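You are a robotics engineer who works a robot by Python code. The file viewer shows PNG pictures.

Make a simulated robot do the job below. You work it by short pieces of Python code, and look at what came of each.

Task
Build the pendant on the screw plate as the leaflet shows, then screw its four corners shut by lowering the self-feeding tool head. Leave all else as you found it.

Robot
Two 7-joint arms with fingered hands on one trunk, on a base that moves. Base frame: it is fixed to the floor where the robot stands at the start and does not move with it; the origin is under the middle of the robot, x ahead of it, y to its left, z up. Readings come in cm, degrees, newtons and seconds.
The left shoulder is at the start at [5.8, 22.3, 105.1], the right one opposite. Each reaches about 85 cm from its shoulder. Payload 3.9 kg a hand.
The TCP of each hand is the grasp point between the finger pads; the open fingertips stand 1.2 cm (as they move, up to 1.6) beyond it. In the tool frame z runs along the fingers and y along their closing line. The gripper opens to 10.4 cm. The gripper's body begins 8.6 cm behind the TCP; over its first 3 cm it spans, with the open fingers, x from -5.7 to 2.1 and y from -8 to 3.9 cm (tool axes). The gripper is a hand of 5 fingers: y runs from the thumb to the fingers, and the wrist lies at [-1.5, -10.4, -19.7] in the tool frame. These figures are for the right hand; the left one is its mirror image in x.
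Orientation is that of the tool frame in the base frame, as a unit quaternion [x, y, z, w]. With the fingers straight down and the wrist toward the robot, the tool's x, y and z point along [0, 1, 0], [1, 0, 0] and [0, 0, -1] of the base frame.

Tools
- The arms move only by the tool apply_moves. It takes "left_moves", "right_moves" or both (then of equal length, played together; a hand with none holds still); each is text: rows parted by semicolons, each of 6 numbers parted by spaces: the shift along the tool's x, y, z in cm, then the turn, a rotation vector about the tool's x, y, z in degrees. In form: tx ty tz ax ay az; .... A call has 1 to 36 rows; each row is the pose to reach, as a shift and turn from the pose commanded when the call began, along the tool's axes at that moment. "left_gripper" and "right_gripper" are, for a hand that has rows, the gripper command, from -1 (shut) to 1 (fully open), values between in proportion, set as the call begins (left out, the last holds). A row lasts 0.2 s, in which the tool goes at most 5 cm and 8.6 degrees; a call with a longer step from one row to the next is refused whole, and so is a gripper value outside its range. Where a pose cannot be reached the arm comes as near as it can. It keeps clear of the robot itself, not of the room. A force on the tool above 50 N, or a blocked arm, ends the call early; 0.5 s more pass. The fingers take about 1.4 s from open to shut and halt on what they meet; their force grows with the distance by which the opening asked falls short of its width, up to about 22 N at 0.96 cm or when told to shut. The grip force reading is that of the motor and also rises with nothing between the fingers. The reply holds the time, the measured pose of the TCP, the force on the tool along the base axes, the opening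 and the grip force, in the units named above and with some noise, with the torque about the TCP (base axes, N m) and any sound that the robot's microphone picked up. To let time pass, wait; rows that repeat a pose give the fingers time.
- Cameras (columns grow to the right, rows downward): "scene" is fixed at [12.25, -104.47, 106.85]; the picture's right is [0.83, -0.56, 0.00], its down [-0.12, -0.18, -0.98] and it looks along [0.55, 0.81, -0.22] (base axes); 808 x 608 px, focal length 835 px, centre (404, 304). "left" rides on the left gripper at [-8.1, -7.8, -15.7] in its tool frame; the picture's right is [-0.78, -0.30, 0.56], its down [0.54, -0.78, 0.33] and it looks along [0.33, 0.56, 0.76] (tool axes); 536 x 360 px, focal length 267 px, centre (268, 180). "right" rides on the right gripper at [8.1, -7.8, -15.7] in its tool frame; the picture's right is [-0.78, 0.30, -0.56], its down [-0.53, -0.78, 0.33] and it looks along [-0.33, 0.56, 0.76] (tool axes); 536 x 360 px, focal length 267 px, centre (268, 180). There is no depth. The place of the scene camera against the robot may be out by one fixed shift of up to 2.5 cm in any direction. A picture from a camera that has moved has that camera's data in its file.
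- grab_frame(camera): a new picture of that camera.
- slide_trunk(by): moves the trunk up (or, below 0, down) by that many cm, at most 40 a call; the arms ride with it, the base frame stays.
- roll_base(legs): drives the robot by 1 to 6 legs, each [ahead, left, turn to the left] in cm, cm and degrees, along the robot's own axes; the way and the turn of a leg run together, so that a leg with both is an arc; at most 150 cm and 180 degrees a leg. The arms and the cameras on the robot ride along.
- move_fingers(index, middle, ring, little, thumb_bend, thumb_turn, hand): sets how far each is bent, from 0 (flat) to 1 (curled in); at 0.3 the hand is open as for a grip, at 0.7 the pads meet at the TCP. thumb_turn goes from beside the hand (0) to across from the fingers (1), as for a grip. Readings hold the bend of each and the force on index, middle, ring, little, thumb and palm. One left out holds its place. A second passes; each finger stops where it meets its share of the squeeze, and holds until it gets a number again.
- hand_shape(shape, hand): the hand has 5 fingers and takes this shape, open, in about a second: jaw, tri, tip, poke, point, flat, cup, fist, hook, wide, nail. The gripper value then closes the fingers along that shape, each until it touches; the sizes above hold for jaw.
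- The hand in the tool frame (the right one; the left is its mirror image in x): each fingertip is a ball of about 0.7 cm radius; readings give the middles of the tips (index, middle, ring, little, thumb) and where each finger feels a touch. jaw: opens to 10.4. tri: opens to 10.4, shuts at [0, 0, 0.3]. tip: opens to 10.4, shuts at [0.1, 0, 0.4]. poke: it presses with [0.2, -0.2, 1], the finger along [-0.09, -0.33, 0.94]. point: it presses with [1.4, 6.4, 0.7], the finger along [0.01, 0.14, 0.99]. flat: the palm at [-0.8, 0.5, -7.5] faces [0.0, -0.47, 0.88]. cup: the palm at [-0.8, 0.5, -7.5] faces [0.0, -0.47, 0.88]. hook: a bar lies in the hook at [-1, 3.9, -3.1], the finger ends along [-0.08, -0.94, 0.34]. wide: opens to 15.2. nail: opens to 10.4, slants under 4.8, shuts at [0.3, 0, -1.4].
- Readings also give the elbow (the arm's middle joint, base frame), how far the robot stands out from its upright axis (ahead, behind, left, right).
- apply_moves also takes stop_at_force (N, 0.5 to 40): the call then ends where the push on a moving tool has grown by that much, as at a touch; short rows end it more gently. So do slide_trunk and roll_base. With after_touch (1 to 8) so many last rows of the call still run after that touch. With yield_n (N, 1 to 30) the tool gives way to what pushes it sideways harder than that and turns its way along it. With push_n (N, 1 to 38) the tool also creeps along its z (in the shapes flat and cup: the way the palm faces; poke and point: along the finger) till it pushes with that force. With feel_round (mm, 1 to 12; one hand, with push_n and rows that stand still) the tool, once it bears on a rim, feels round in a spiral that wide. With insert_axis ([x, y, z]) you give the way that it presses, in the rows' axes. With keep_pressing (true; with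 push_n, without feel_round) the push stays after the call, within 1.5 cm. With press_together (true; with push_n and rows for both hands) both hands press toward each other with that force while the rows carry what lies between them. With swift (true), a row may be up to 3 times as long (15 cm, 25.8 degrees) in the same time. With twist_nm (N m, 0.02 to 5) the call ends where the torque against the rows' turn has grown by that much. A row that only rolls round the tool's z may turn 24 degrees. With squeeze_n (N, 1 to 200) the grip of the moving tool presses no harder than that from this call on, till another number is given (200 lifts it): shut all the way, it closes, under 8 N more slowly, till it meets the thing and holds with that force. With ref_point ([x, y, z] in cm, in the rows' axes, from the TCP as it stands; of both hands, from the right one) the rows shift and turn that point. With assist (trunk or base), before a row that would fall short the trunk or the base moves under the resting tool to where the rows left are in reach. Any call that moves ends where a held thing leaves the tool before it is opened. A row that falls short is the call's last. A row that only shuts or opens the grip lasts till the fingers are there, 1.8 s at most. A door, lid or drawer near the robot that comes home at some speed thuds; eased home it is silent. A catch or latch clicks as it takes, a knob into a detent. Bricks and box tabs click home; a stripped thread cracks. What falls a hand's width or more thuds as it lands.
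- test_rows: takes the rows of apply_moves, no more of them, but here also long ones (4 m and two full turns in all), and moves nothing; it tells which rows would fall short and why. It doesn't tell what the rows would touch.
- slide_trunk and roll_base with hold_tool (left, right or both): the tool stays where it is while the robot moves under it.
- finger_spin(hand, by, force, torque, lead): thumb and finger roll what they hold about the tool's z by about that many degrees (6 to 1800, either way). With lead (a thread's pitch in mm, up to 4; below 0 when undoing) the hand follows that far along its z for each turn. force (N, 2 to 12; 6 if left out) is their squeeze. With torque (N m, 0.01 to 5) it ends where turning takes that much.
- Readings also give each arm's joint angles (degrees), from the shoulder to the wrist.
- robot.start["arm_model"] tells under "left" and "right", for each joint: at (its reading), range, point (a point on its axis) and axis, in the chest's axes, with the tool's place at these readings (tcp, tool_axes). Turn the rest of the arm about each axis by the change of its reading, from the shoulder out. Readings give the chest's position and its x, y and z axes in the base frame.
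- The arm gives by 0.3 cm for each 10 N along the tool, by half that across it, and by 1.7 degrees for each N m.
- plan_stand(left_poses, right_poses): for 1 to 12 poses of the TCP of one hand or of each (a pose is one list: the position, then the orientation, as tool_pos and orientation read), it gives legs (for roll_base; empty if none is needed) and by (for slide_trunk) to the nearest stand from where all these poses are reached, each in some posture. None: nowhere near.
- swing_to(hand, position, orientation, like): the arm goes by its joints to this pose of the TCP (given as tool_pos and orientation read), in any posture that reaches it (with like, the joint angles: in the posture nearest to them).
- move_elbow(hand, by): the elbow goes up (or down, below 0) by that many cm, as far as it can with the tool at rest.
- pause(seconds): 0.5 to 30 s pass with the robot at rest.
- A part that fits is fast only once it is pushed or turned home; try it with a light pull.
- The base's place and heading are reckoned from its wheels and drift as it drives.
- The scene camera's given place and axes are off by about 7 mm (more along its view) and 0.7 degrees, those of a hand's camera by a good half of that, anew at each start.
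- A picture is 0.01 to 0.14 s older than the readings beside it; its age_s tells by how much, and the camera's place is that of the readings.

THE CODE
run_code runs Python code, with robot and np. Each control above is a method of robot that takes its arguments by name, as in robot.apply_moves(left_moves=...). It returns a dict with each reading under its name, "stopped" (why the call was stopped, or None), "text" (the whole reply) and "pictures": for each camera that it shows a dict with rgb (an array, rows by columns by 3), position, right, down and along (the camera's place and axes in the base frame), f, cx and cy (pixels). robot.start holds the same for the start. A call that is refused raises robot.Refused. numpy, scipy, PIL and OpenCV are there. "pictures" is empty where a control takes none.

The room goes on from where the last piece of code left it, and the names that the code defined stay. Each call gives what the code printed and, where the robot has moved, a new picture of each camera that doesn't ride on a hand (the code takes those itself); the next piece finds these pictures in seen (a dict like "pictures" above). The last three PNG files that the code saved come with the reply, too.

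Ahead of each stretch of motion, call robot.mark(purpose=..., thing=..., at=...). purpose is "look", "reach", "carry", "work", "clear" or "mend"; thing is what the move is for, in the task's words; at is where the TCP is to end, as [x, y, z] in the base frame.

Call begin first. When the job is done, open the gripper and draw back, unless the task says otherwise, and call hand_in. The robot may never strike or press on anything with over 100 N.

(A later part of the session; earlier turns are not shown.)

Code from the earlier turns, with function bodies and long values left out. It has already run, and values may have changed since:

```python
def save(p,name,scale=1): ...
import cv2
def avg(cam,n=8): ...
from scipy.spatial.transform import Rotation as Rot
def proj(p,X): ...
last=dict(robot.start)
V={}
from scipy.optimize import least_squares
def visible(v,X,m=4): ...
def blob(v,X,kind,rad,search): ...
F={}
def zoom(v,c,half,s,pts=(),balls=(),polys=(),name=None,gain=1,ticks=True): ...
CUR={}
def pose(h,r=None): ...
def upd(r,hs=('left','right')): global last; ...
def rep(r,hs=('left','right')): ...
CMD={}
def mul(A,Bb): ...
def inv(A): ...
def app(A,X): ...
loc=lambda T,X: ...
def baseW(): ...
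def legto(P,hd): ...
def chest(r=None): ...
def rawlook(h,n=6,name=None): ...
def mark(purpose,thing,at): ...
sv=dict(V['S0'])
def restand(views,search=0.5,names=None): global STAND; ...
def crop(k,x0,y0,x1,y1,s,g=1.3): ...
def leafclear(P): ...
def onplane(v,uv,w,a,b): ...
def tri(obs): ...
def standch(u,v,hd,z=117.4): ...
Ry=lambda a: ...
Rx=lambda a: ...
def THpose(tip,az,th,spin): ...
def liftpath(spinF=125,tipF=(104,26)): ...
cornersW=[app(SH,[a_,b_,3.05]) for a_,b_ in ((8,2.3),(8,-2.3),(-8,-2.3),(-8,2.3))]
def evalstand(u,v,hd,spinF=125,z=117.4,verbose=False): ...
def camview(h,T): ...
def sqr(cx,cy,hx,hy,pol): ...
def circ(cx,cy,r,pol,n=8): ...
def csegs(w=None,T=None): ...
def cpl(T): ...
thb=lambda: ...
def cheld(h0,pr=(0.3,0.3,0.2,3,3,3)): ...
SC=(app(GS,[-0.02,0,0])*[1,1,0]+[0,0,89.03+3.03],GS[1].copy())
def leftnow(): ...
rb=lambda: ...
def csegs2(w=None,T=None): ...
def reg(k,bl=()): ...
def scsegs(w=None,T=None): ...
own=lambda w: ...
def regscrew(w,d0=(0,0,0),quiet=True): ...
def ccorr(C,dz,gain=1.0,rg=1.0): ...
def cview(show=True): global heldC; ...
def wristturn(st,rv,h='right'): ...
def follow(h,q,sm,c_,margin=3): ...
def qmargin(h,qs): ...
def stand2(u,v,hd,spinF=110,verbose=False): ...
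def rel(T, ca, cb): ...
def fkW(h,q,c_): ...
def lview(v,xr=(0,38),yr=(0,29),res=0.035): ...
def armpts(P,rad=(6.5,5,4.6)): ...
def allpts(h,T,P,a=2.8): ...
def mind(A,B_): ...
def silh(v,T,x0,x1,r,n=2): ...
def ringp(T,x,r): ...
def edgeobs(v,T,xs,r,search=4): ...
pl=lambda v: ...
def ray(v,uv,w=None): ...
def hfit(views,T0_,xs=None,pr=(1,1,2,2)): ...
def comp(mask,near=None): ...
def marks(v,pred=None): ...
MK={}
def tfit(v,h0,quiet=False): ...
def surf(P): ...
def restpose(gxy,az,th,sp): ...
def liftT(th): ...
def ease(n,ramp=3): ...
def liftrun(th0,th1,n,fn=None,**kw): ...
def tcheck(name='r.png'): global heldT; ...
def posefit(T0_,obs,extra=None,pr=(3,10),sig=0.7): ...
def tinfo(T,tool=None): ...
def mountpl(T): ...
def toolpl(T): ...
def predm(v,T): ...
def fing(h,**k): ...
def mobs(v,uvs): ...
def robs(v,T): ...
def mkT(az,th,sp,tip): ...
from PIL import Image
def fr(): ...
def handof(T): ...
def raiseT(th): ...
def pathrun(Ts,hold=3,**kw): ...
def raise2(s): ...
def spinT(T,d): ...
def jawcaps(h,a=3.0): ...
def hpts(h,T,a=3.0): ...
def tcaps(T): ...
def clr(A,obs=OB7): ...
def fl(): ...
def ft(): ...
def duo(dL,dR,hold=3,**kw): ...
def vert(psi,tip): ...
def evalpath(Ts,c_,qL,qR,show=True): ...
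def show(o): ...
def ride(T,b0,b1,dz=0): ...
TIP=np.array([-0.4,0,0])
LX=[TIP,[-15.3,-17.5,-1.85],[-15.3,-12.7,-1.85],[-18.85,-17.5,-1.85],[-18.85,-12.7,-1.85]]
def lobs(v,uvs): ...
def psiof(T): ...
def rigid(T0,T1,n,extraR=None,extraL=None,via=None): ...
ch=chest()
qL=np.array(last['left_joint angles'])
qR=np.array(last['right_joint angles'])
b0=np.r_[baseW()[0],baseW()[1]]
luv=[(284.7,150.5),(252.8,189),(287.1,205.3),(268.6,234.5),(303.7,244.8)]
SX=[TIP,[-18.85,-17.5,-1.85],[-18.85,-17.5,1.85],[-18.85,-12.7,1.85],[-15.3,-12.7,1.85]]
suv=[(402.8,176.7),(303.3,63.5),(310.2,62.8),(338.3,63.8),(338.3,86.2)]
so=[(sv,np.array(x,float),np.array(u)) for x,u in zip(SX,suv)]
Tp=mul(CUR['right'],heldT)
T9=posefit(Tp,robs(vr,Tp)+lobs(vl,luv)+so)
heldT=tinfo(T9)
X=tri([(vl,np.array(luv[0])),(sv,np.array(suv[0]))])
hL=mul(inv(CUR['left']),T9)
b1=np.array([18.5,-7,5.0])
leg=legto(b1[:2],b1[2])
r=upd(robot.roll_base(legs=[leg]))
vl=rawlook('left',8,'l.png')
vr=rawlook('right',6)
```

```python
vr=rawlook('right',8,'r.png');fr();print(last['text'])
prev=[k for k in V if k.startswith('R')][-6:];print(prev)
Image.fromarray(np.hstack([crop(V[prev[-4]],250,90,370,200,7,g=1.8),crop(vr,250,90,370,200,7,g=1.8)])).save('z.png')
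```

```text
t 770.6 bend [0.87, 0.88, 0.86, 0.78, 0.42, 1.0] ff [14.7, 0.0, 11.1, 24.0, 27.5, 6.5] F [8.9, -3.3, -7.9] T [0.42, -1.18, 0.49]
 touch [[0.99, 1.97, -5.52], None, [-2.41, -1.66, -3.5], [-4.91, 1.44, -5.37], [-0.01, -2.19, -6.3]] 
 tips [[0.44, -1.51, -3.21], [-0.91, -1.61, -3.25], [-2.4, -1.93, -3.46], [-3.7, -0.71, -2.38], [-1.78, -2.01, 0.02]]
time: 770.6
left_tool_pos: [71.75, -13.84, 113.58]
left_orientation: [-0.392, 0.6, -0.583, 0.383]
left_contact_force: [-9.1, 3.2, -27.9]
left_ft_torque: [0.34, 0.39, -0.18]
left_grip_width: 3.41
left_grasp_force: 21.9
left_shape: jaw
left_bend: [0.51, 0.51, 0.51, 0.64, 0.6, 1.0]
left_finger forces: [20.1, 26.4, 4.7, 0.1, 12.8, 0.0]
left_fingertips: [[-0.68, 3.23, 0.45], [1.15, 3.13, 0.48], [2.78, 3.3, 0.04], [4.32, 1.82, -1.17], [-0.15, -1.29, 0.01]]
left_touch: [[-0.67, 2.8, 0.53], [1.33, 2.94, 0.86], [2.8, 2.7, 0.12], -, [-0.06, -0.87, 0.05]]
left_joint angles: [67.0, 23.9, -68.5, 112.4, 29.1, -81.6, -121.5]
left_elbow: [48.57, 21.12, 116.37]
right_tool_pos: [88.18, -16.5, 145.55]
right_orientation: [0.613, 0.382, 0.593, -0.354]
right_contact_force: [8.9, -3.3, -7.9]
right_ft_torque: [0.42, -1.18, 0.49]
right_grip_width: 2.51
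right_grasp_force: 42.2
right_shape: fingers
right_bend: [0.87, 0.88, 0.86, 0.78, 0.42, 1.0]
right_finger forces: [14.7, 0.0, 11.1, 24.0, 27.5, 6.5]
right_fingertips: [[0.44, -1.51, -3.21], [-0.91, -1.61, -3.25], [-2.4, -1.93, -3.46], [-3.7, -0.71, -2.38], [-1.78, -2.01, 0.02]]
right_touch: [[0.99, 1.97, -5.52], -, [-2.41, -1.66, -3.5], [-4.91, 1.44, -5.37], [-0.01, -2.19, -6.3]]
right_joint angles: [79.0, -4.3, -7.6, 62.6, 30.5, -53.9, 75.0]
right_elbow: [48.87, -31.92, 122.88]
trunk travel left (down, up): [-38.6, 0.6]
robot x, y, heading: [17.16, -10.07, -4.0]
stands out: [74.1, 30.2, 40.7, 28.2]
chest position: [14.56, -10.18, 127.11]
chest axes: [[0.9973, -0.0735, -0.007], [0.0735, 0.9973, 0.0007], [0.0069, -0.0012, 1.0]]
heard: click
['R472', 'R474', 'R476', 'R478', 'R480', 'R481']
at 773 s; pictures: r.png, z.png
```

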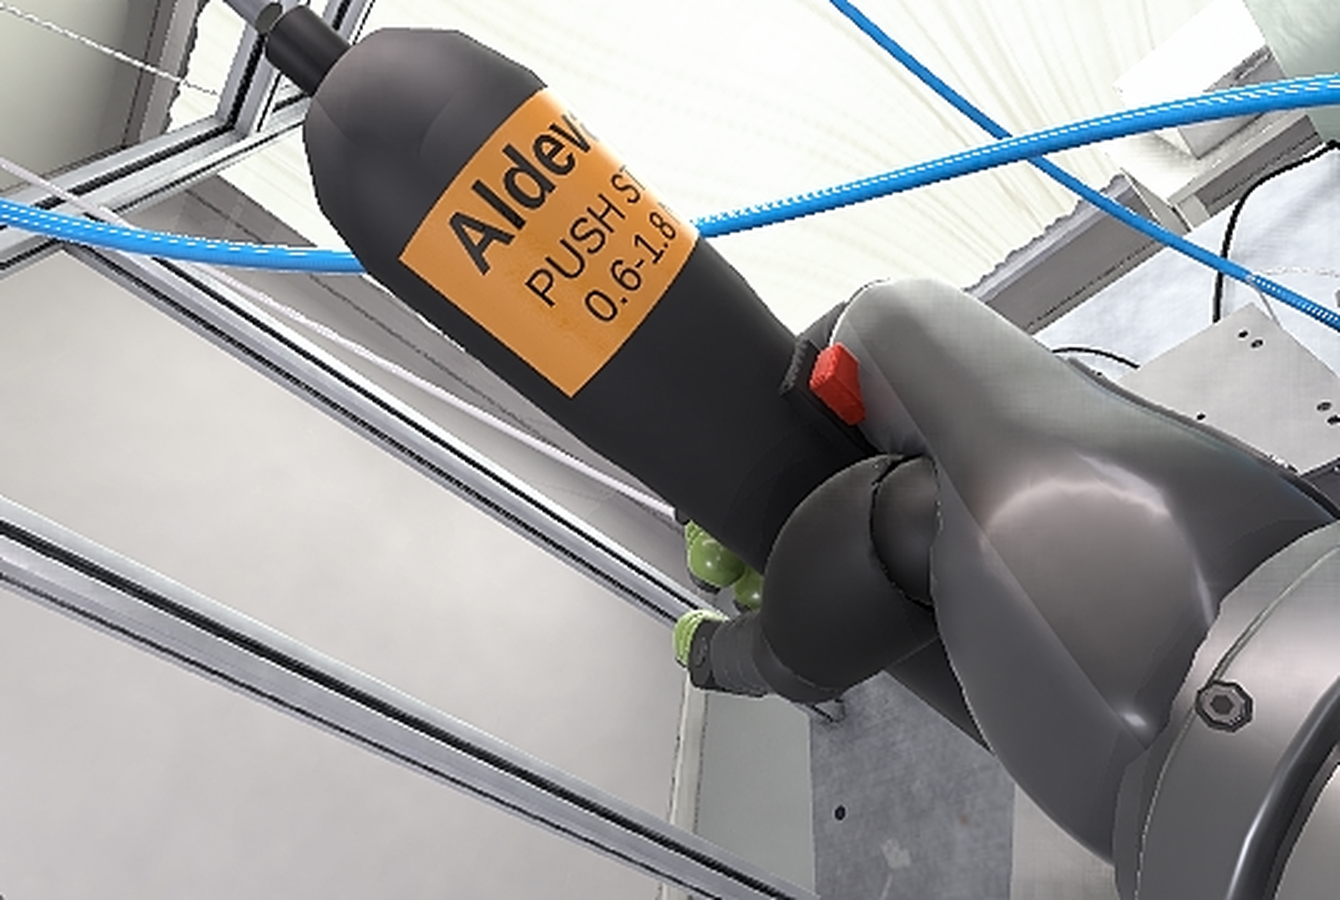

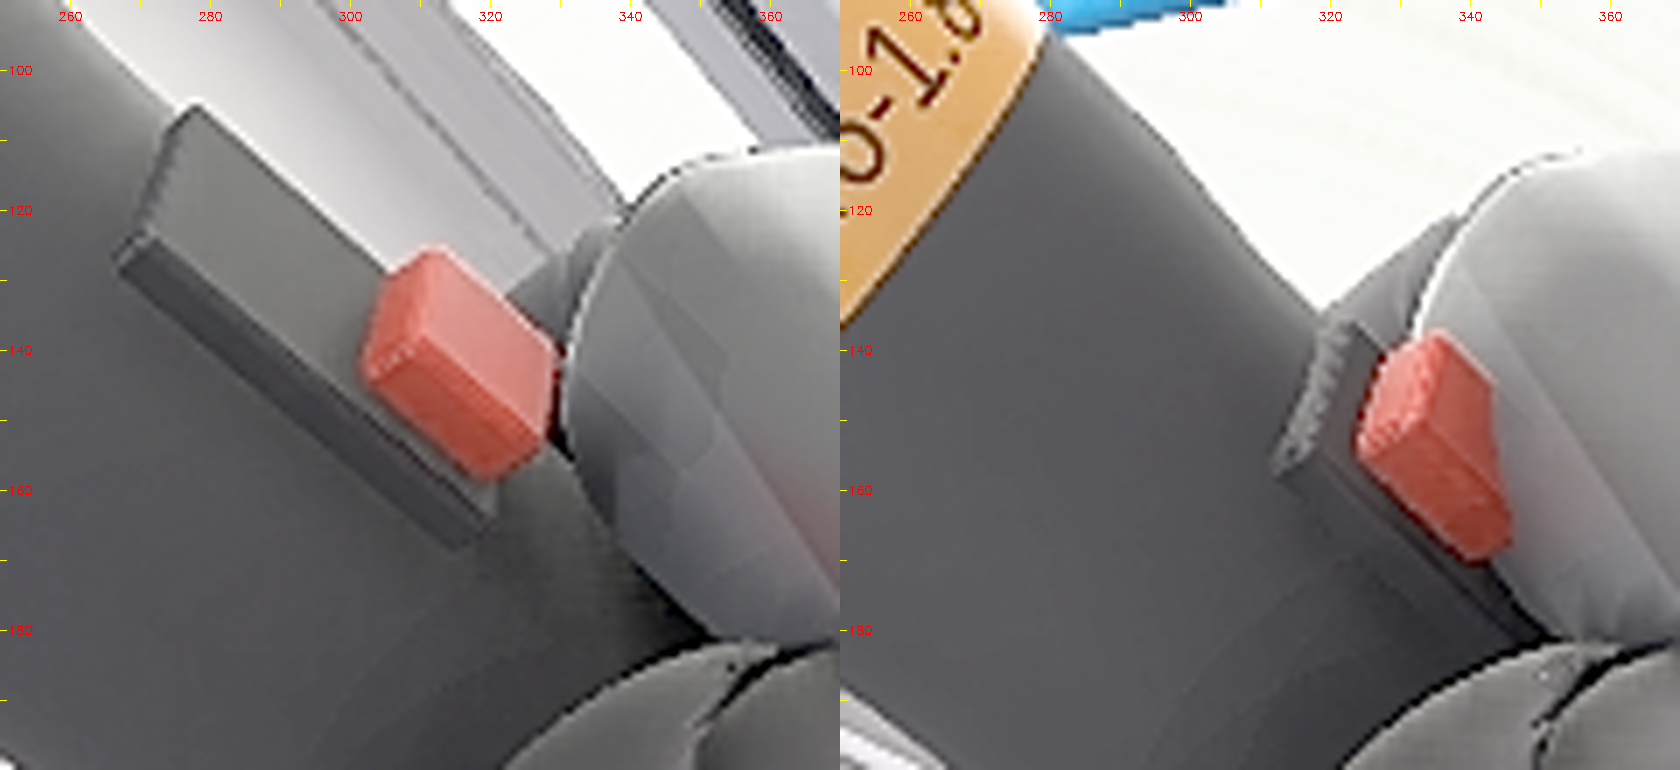

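```python
vl=rawlook('left',10);sv['rgb']=avg('scene',10)['rgb']
print({k:(np.round(f['X'],1).tolist(),f['kind'],f['rad']) for k,f in F.items() if not f.get('gone')})
a=zoom(vl,(265,150),60,8,polys=cpl(SC))
Image.fromarray(a).save('z.png')
Image.fromarray(crop(vl,230,130,330,270,8)).save('l.png')
Image.fromarray(crop(sv,330,30,510,260,5)).save('z2.png')
```

```text
{'pa': ([77.9, -6.1, 89.1], 'dark', 0.2), 'pb': ([77.9, -22.2, 89.1], 'dark', 0.2), 'pc': ([94.7, -6.2, 89.1], 'dark', 0.2), 'pd': ([94.7, -22.2, 89.1], 'dark', 0.2), 'w1': ([94.8, 7.6, 80.8], 'white', 0.45), 'w2': ([83.0, 7.7, 80.8], 'white', 0.45), 'pe': ([83.6, -6.3, 89.1], 'dark', 0.2), 'pf': ([89.0, -6.3, 89.1], 'dark', 0.2), 'hA': ([63.4, -2.0, 82.2], 'dark', 0.24), 'hB': ([59.8, -2.0, 82.1], 'dark', 0.24), 'c0': ([78.3, -12.0, 92.1], 'dark', 0.22), 'c1': ([78.3, -7.4, 92.1], 'dark', 0.22), 'c2': ([94.3, -7.4, 92.1], 'dark', 0.22), 'c3': ([94.3, -12.0, 92.1], 'dark', 0.22)}
at 773 s; pictures: z.png, l.png, z2.png
```

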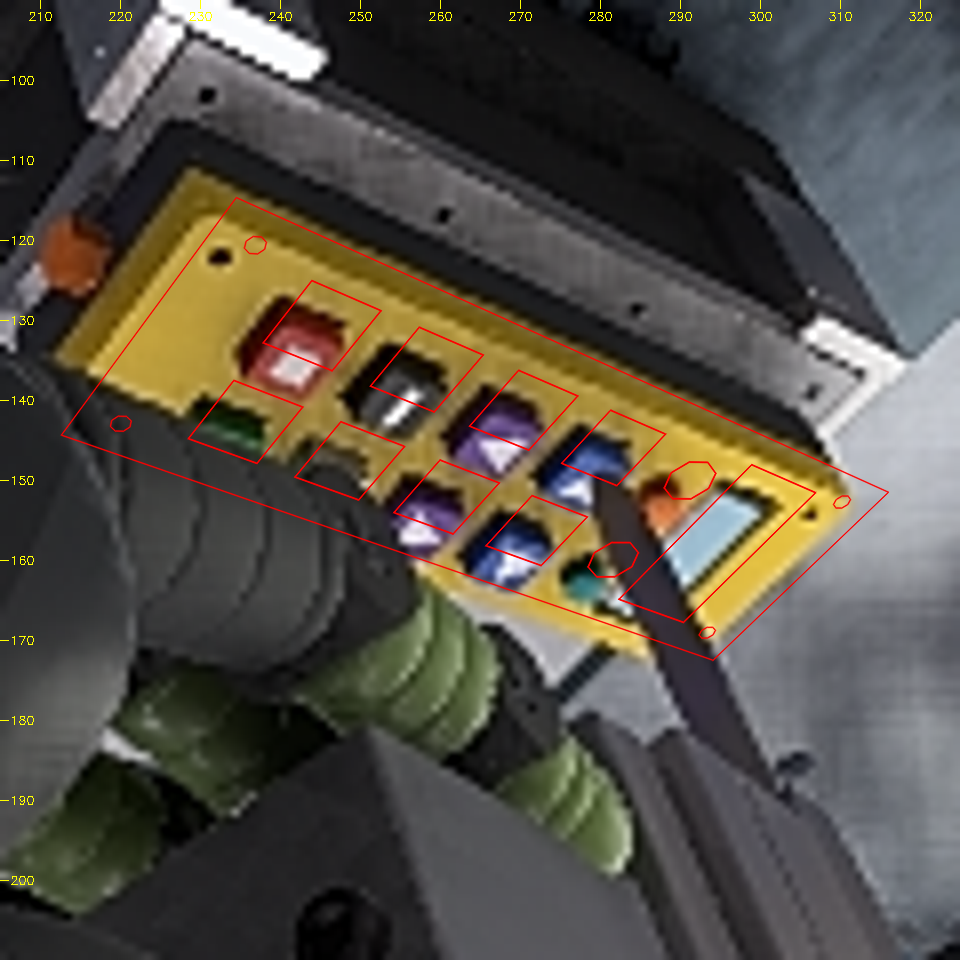

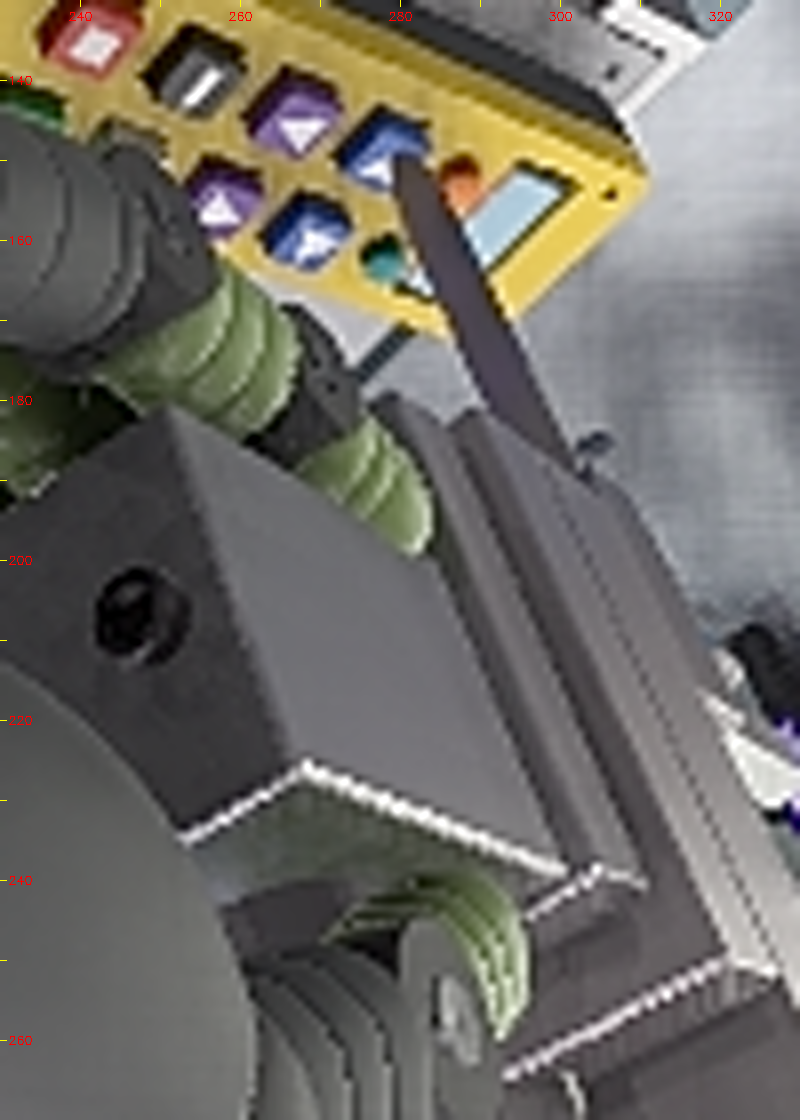

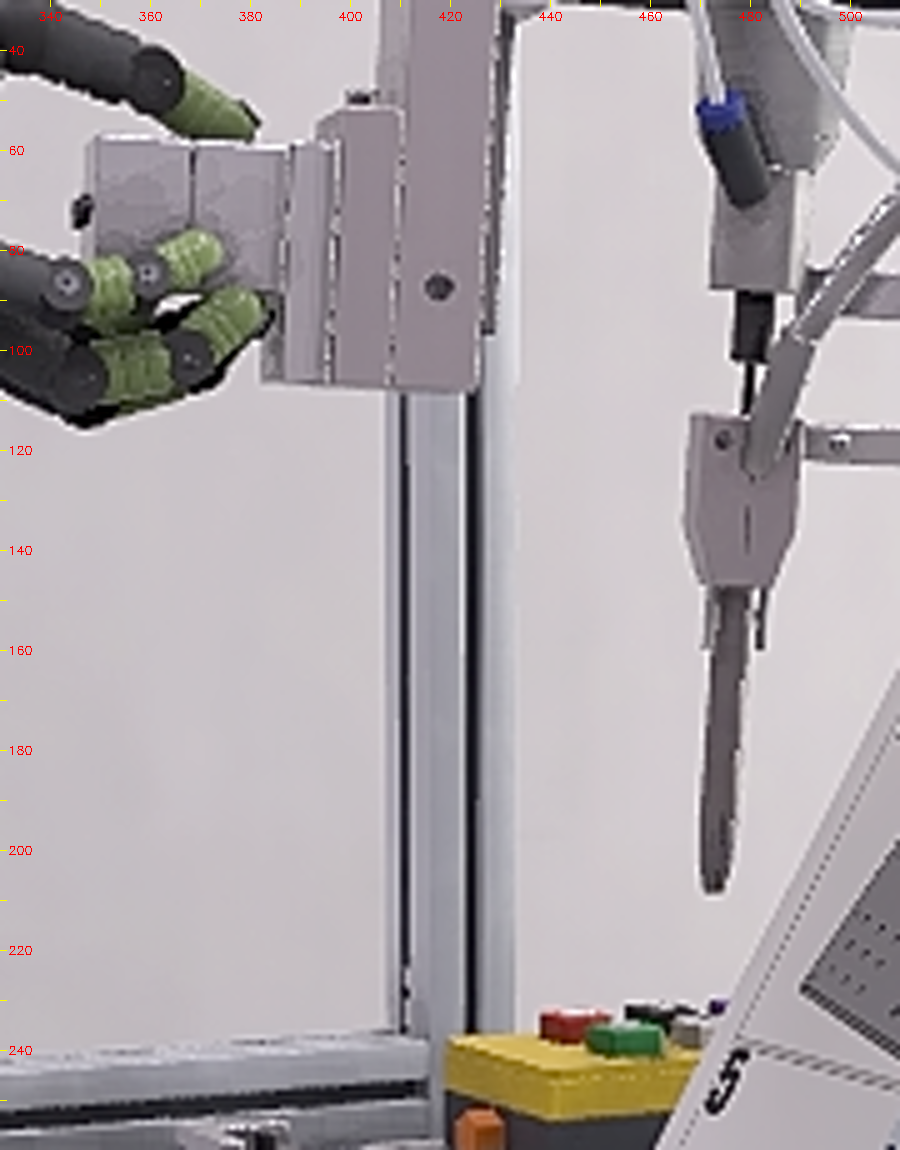

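```python
restand([vl],search=0.95,names=['pa','pe','pf','pc','w1','w2','c1','c2'])
ch=chest()
a=zoom(vl,(265,150),60,8,polys=cpl(SC),pts=[F[k]['X'] for k in ('pa','pe','pf','pc')])
Image.fromarray(a).save('z.png')
```

```text
[ 0.67 -0.04  0.28] [('lpa', 6.3), ('lpc', 6.0), ('lw1', 0.1), ('lw2', 0.7), ('lpe', 0.2), ('lpf', 0.1), ('lc1', 0.2), ('lc2', 0.2)]
at 773 s; pictures: z.png
```

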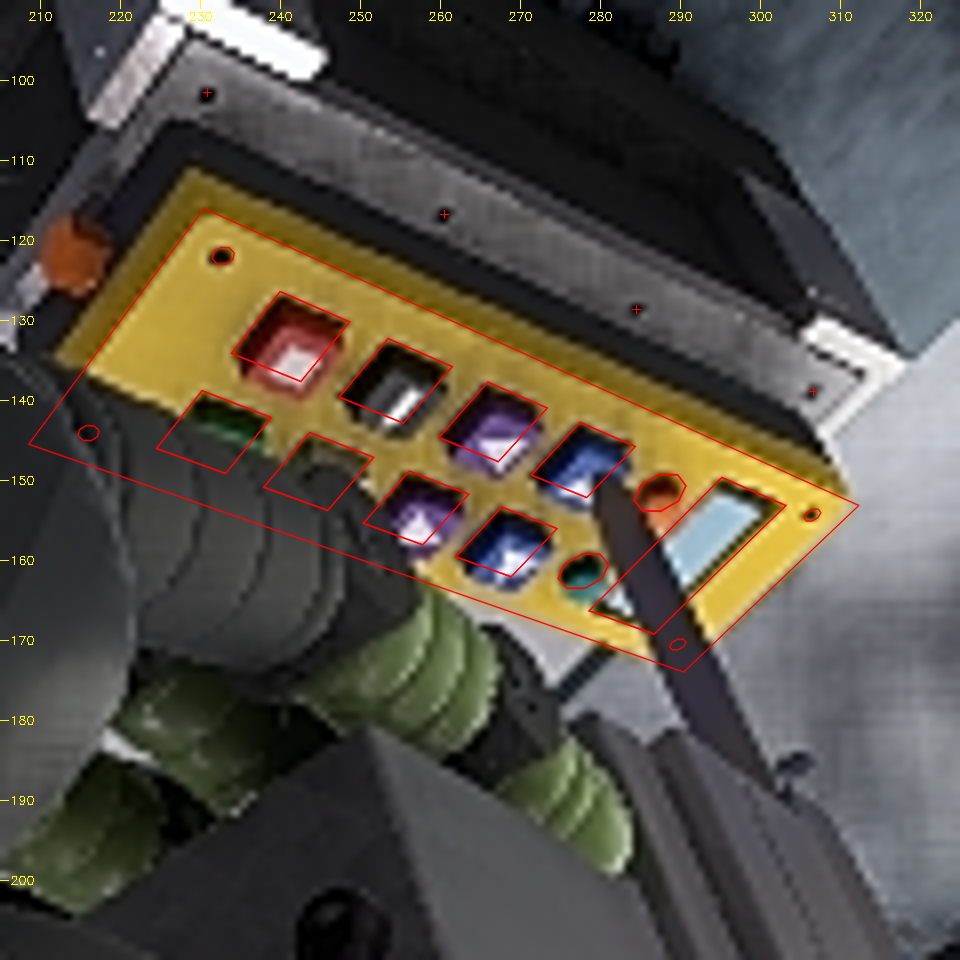

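```python
luv=[(280.6,149.7),(251,180.6),(284.4,200.3),(268.3,225.6),(301.3,239.4)]
suv=[(472.6,208.4),None,(349,57.6),(388,59.4),(386.6,88.6)]
so=[(sv,np.array(x,float),np.array(u)) for x,u in zip(SX,suv) if u]
vr=rawlook('right',6)
Tp=mul(CUR['left'],hL)
m=marks(vr,None);ro=[(vr,MK[k],m[k]) for k in ('lf','lr')]
T10=posefit(Tp,ro+lobs(vl,luv)+so)
heldT=tinfo(T10);print('axis',T10[1][:,0],'tip',app(T10,TIP),'psi',psiof(T10))
print('tri',tri([(vl,np.array(luv[0])),(sv,np.array(suv[0]))]))
Image.fromarray(zoom(sv,(448,230),35,14,polys=cpl(SC)+[app(T10,[TIP,[-10,0,0]])])).save('z.png')
print('slider plate rear end, knob in hand frame',loc(CUR['right'],app(T10,[-53.0,0,2.71])),loc(CUR['right'],app(T10,[-52.6,0,2.9])))
print(marks(vr,None),predm(vr,T10))
```

```text
res [-4.8 -1.   2.  -1.9 -0.3 -0.3 -0.2 -2.2  0.4 -0.7 -1.6 -0.5 -0.1 -0.2  2.3  2.8 -0.1 -0.  -0.7  0.7 -0.4  1.2]
az,th,spin [168.2  86.8 -85.1] tip [85.81 -6.73 94.73] corner z [110.96 110.98] [ 70.43  -0.1  110.96] grip x -51.09 axis in tool [-0.04 -0.45 -5.57] rot [-1.2  1.5 -3.8]
axis [-0.05  0.01 -1.  ] tip [85.83 -6.73 95.13] psi -106.70527561388403
tri (array([85.65, -6.6 , 95.38]), array([ 0.,  0., -0.,  0.]))
slider plate rear end, knob in hand frame [ 1.78 -0.27 -8.33] [ 1.38 -0.29 -8.51]
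{'red': array([335.82, 153.91]), 'blue': array([421.52,  67.05]), 'lf': array([228.5 , 157.83]), 'lr': array([161., 105.])} {'blue': array([545.31, 398.1 ]), 'red': array([355.74, 172.56]), 'lf': array([225.15, 157.12]), 'lr': array([162.4 , 103.69])}
at 773 s; pictures: z.png
```

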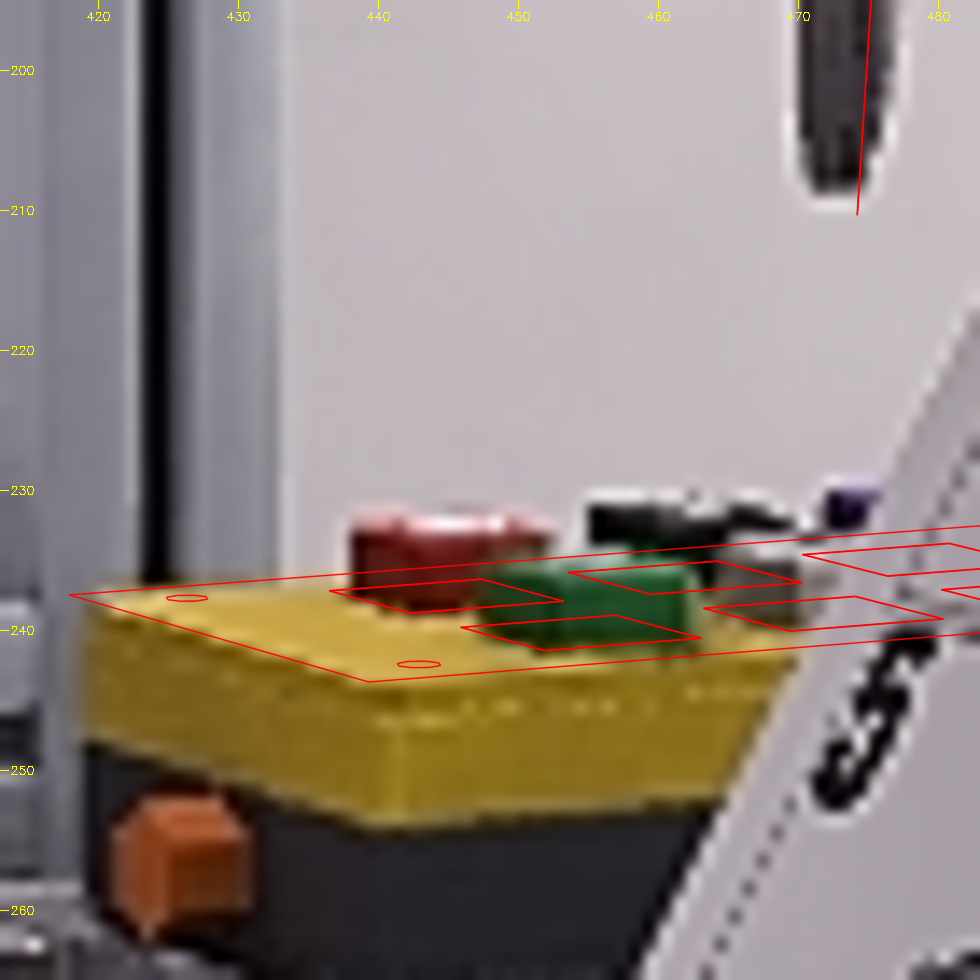

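```python
TIP=np.array([-0.65,0,0]);LX[0]=TIP;SX[0]=TIP
SOFF=np.array([0.6,0.3])
def tipframe(T,X): return (np.array(X,float),T[1])
X0=tri([(vl,np.array(luv[0])),(sv,np.array([472.8,208.7])-SOFF)])[0];print(X0)
Tt=tipframe(T10,X0)          # tool-head frame with its origin at the true tip
hLt=mul(inv(CUR['left']),Tt);hRt=mul(inv(CUR['right']),Tt)
CW=[np.array(F[k]['X'],float) for k in ('c1','c0','c3','c2')];print(CW)
Tg=vert(-108,CW[0]+[0,0,1.1])
A_,B_=rigid(Tt,Tg,14,via=lambda s:np.array([0,0,1.0*np.sin(np.pi*s)]))
mark('carry','tool head',B_[-1][0])
r=duo(A_,B_,hold=4);o=ft()
vl=rawlook('left',10);sv['rgb']=avg('scene',10)['rgb'];vr=rawlook('right',6)
Tp=mul(CUR['left'],hLt);print('pred tip',Tp[0],Tp[1][:,0],marks(vr,None))
Image.fromarray(np.hstack([zoom(vl,(280,150),45,10,polys=cpl(SC),pts=[Tp[0]]),zoom(sv,(430,225),30,15,polys=cpl(SC),pts=[Tp[0]])])).save('z.png')
```

```text
[85.61 -6.58 95.39]
[array([78.32, -7.41, 92.06]), array([ 78.31, -12.01,  92.06]), array([ 94.31, -12.04,  92.07]), array([94.32, -7.44, 92.07])]
L [ 65.38  -2.4  110.29] F [ -2.9   0.4 -11.2] T [ 0.14  0.12 -0.03] ff [15.4, 14.3, 1.7, 0.0, 17.3, 0.1] q [  60   27  -74  128   18  -87 -114] elb [ 42.  31. 113.]
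R [ 80.52  -2.24 143.62] F [  2.9  -0.  -23.7] T [ 1.28 -1.18  0.06] ff [14.3, 13.8, 9.9, 20.2, 29.6, 6.7] q [ 70  12 -29  95  29 -58 104] elb [ 53. -33. 118.]
  sum F [ -0.    0.3 -35. ] t 776.8 L tips y [2.98, 2.99, 2.96, 1.82, -1.48] L touch [[-0.58, 2.63, 0.52], [1.28, 2.56, 0.7], [2.85, 2.53, -0.04], None, [-0.06, -1.11, 0.07]]
pred tip [78.4  -7.32 93.23] [ 0.  0. -1.] {'red': array([336.01, 154.39]), 'blue': array([418.97,  58.67]), 'lf': array([228.5, 157.3]), 'lr': array([161.25, 104.  ])}
at 777 s; pictures: scene, z.png
```

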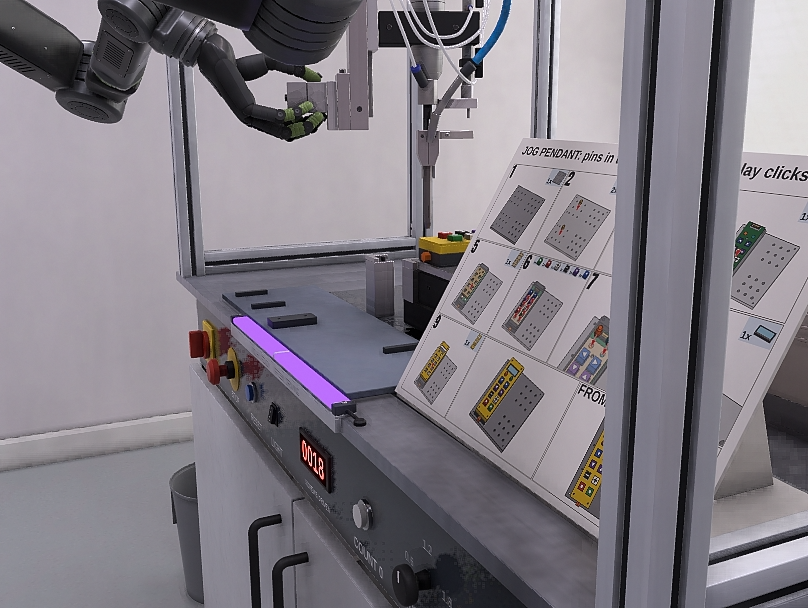

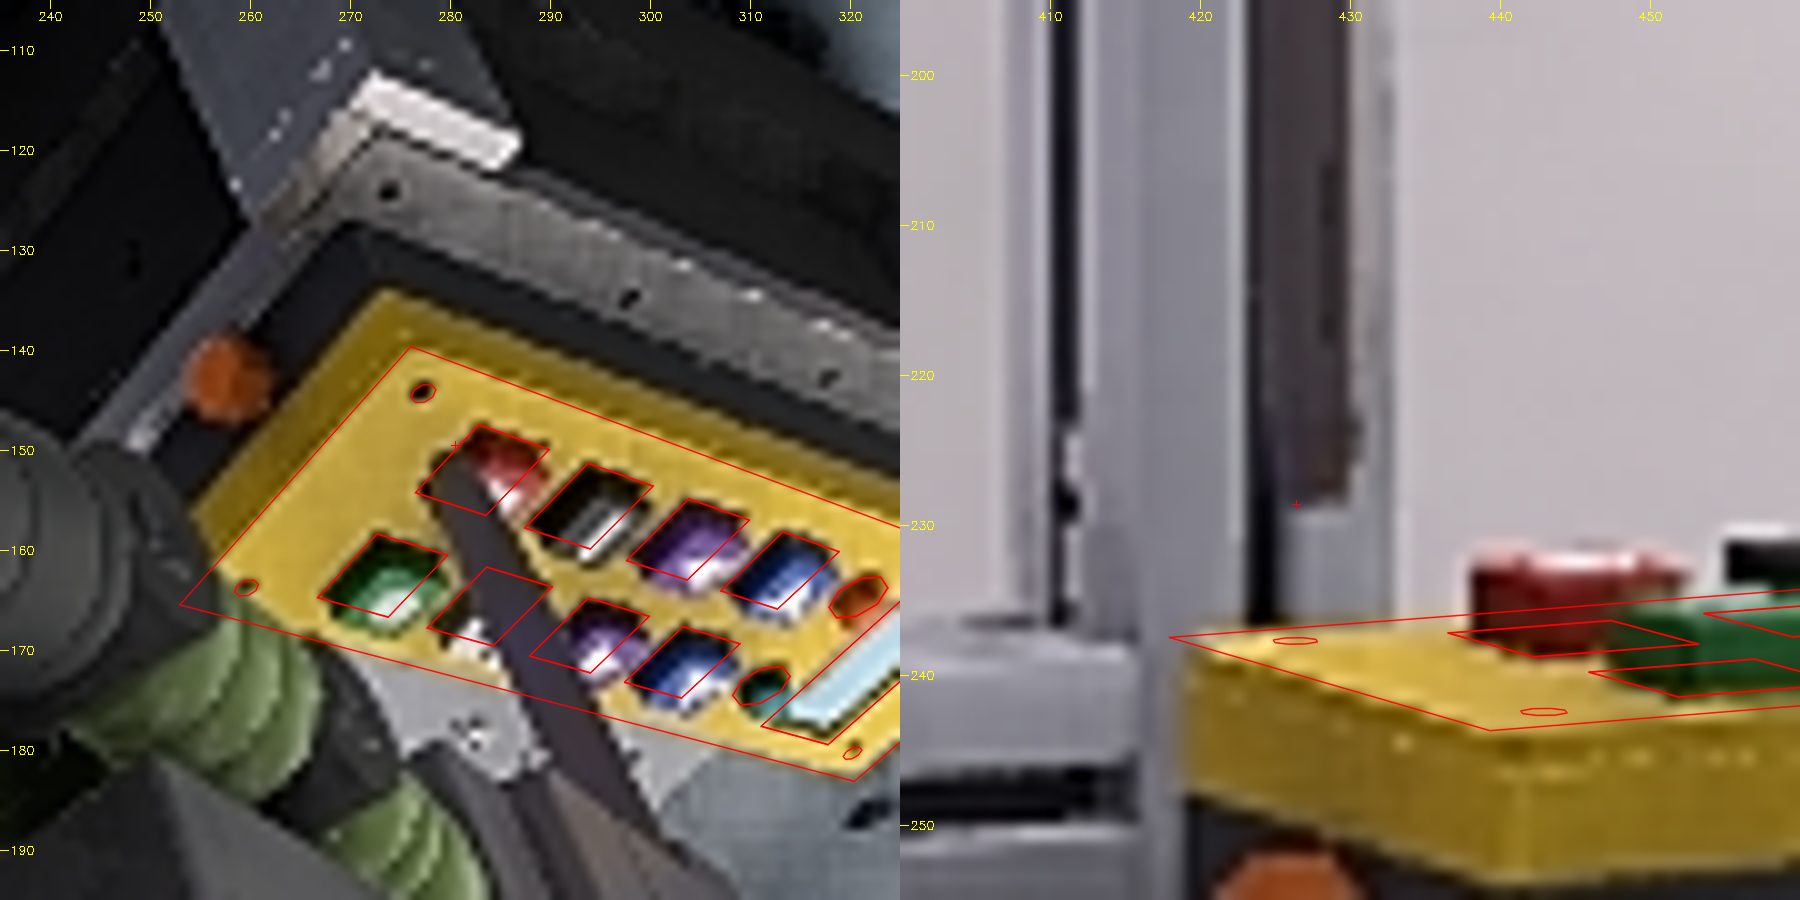

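```python
def regL(v,names=('pa','pe','pf','pc','w1','w2','c0','c1','c2','c3'),skip=(),search=0.3,tipX=None):
    ob=[]
    for k in names:
        if k in skip: continue
        f=F[k];X=np.array(f['X'],float);u=proj(v,X);vv=dict(v);vv['nomask']=False
        if not visible(v,X,6): continue
        # hidden by hand, bracket or nose?
        poly=np.float32([[0,238],[40,236],[160,138],[185,128],[215,131],[235,143],[256,155],[270,166],[290,176],[310,184],[340,225],[400,300],[420,360],[0,360]])
        if cv2.pointPolygonTest(poly,(float(u[0]),float(u[1])),True)>-2: continue
        a,b=np.array([280,150.]),np.array([300,190.]);s=np.clip((u-a)@(b-a)/((b-a)@(b-a)),0,1)
        if np.linalg.norm(u-a-s*(b-a))<5.5: continue
        o=blob(v,X,f['kind'],f['rad'],search)
        if o is not None: ob.append((k,X,o))
    c=np.array([86,-8,90.])
    def mkv(d):
        Q=Rot.from_rotvec(d[3:],degrees=True).as_matrix();D=(c+d[:3]-Q@c,Q);w=dict(v);w['position']=app(D,v['position'])
        for k in ('right','down','along'): w[k]=Q@v[k]
        w['tool']=mul(D,v['tool']);return w
    s=least_squares(lambda d:np.r_[np.ravel([(proj(mkv(d),X)-o)/(0.5 if k[0]=='w' else 0.2) for k,X,o in ob]),d/[.2,.2,.15,.3,.3,.3]],np.zeros(6),loss='soft_l1')
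    w=mkv(s.x);print('reg',np.round(s.x,2),[(k,round(float(np.linalg.norm(proj(w,X)-o)),1)) for k,X,o in ob]);return w
def nosepl(X,ax=(0,0,1)):
    a=np.linspace(0,6.283,25);ax=np.array(ax,float)
    return [np.array(X)+h*ax+r*np.c_[np.cos(a),np.sin(a),0*a] for h,r in ((0,0.27),(1.1,0.44),(3,0.46))]
def shownose(w,X,hole,sc=True):
    hp=[np.array(hole)+0.2*np.c_[np.cos(np.linspace(0,6.283,20)),np.sin(np.linspace(0,6.283,20)),np.zeros(20)]]
    a=zoom(w,(281,153),18,25,polys=nosepl(X)+hp)
    if sc:
        s2=dict(sv);s2['cx']=sv['cx']+SOFF[0];s2['cy']=sv['cy']+SOFF[1]
        a=np.hstack([a,zoom(s2,proj(s2,X)-[0,3],18,25,polys=nosepl(X)+hp,gain=1.4)])
    Image.fromarray(a).save('z.png')
w=regL(vl)
X1,e=tri([(w,np.array([280.3,151.2])),(sv,np.array([427.9,228.8])-SOFF)]);print(X1,e,X1-CW[0])
shownose(w,X1,CW[0])
```

```text
reg [-0.04 -0.02  0.09 -0.01 -0.08 -0.15] [('pa', 0.1), ('pe', 0.1), ('pf', 0.1), ('pc', 0.2), ('w1', 0.2), ('w2', 0.1), ('c1', 0.1), ('c2', 0.1), ('c3', 0.2)]
[78.44 -7.55 93.31] [-0.3 -0.4  0.3 -0.3] [ 0.13 -0.14  1.25]
at 777 s; pictures: z.png
```

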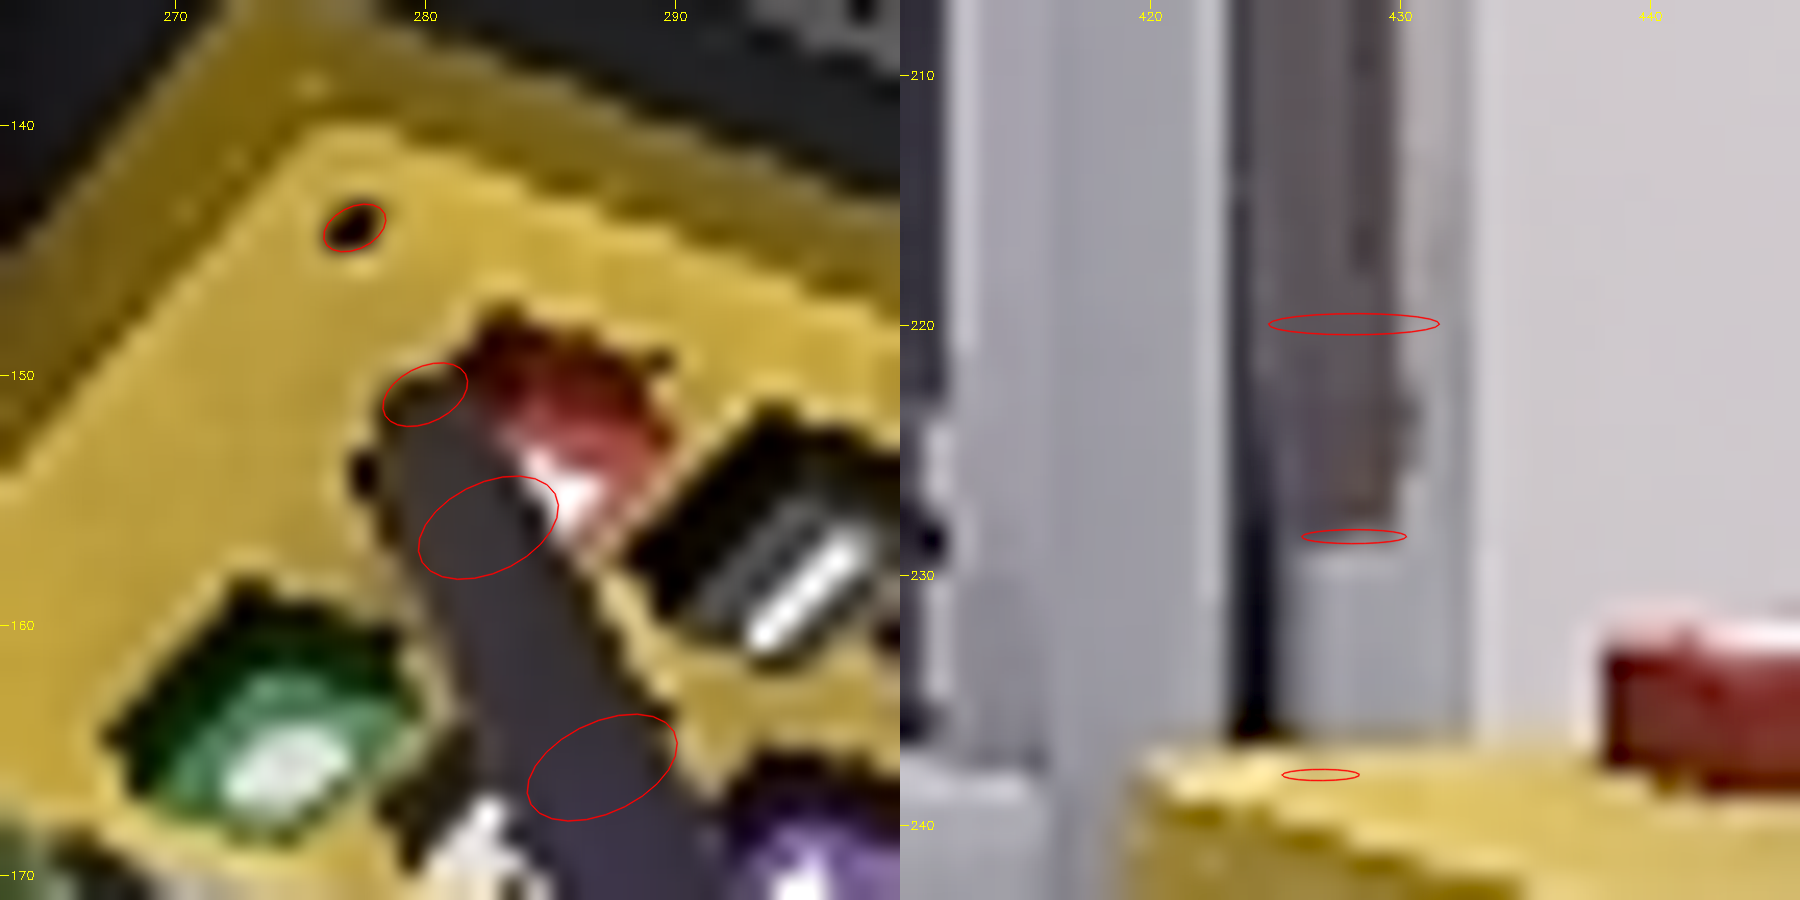

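```python
X1,e=tri([(w,np.array([279.8,151.3])),(sv,np.array([427.4,228.8])-SOFF)]);print(X1-CW[0],e)
tipL=loc(w['tool'],X1)
def shift(d,n=5,dL=(0,0,0),dR=(0,0,0),hold=3,**kw):
    a0,b0=pose('left'),pose('right');d=np.array(d,float)
    return duo([(a0[0]+(d+dL)*s,a0[1]) for s in ease(n)],[(b0[0]+(d+dR)*s,b0[1]) for s in ease(n)],hold=hold,**kw)
def looknose(hole,sc=True):
    global vl,vr,w
    vl=rawlook('left',10);w=regL(vl)
    if sc: sv['rgb']=avg('scene',10)['rgb']
    X=app(w['tool'],tipL);print('pred tip - hole',np.round(X-hole,2),'px',np.round(proj(w,X),1),'hole px',np.round(proj(w,hole),1));shownose(w,X,hole,sc);return X
d=CW[0]+[0,0,0.3]-X1
mark('work','corner screws',pose('right')[0]+d)
r=shift(d,5);o=ft()
X2=looknose(CW[0])
```

```text
[ 0.04 -0.17  1.26] [-0.3 -0.4  0.3 -0.4]
L [ 65.42  -2.46 109.38] F [ -2.9   0.5 -11.9] T [ 0.09  0.17 -0.02] ff [15.9, 13.7, 1.6, 0.0, 16.8, 0.0] q [  59   28  -74  128   16  -86 -114] elb [ 42.  31. 112.]
R [ 80.48  -2.3  142.5 ] F [  3.3   0.  -22.6] T [ 1.24 -1.2   0.09] ff [14.1, 13.8, 9.9, 20.3, 29.5, 7.1] q [ 69  13 -29  95  28 -57 104] elb [ 52. -33. 117.]
  sum F [  0.4   0.5 -34.5] t 779.3 L tips y [3.05, 2.99, 3.07, 1.82, -1.48] L touch [[-0.68, 2.65, 0.53], [1.2, 2.58, 0.57], [2.84, 2.47, 0.04], None, [0.01, -1.01, 0.13]]
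reg [ 0.12 -0.07  0.09  0.06 -0.11 -0.1 ] [('w1', 0.3), ('w2', 0.1)]
pred tip - hole [ 0.06 -0.09  0.04] px [279.5 150.9] hole px [279.5 150.2]
at 779 s; pictures: scene, z.png
```

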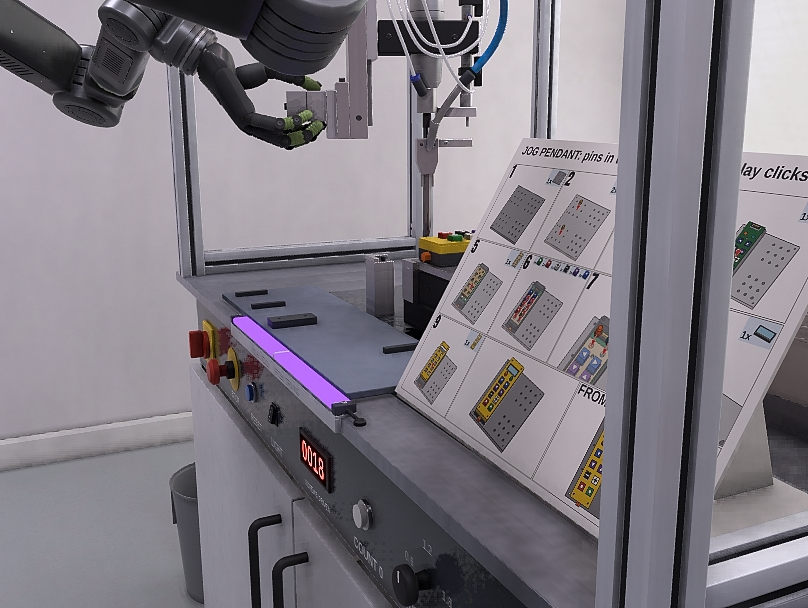

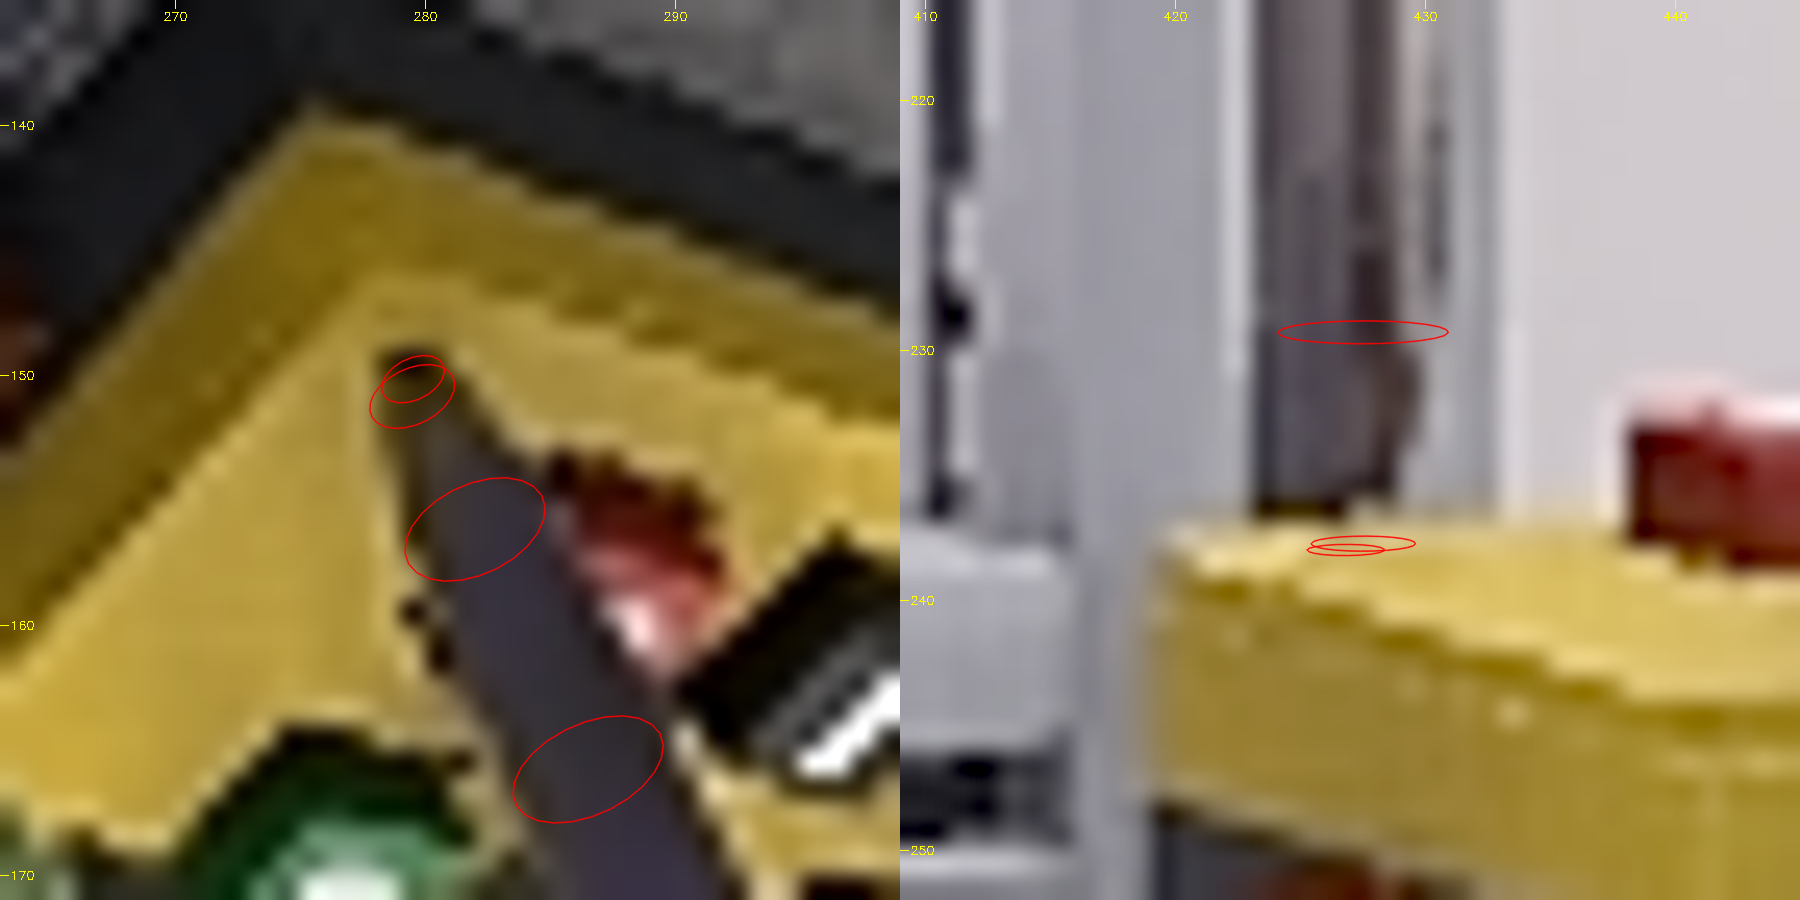

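```python
regL0=regL
def regL(v,**k):
    best=None
    for o in [(0,0)]+[(a,b) for a in (-.3,0,.3) for b in (-.3,0,.3) if (a,b)!=(0,0)]:
        w_=dict(v);w_['position']=v['position']+[o[0],o[1],0]
        n=sum(blob(w_,np.array(F[k_]['X']),'dark',0.2,0.25) is not None for k_ in ('pa','pe','pf','pc') if visible(w_,F[k_]['X'],8))
        if best is None or n>best[0]: best=(n,o)
    o=np.array([*best[1],0.]);w_=dict(v);w_['position']=v['position']+o;w_['tool']=(v['tool'][0]+o,v['tool'][1])
    print('pre',best,end=' ');return regL0(w_,**k)
w=regL(vl);X=app(w['tool'],tipL);print(X-CW[0],proj(w,X),proj(w,CW[0]));shownose(w,X,CW[0])
```

```text
pre (4, (0.3, -0.3)) reg [-0.2   0.21  0.18 -0.03 -0.24 -0.23] [('pa', 0.1), ('pe', 0.1), ('pf', 0.0), ('pc', 0.0), ('w1', 0.3), ('w2', 0.5), ('c2', 0.2), ('c3', 0.1)]
[ 0.03 -0.09  0.11] [279.49 150.87] [279.48 149.87]
at 779 s; pictures: z.png
```

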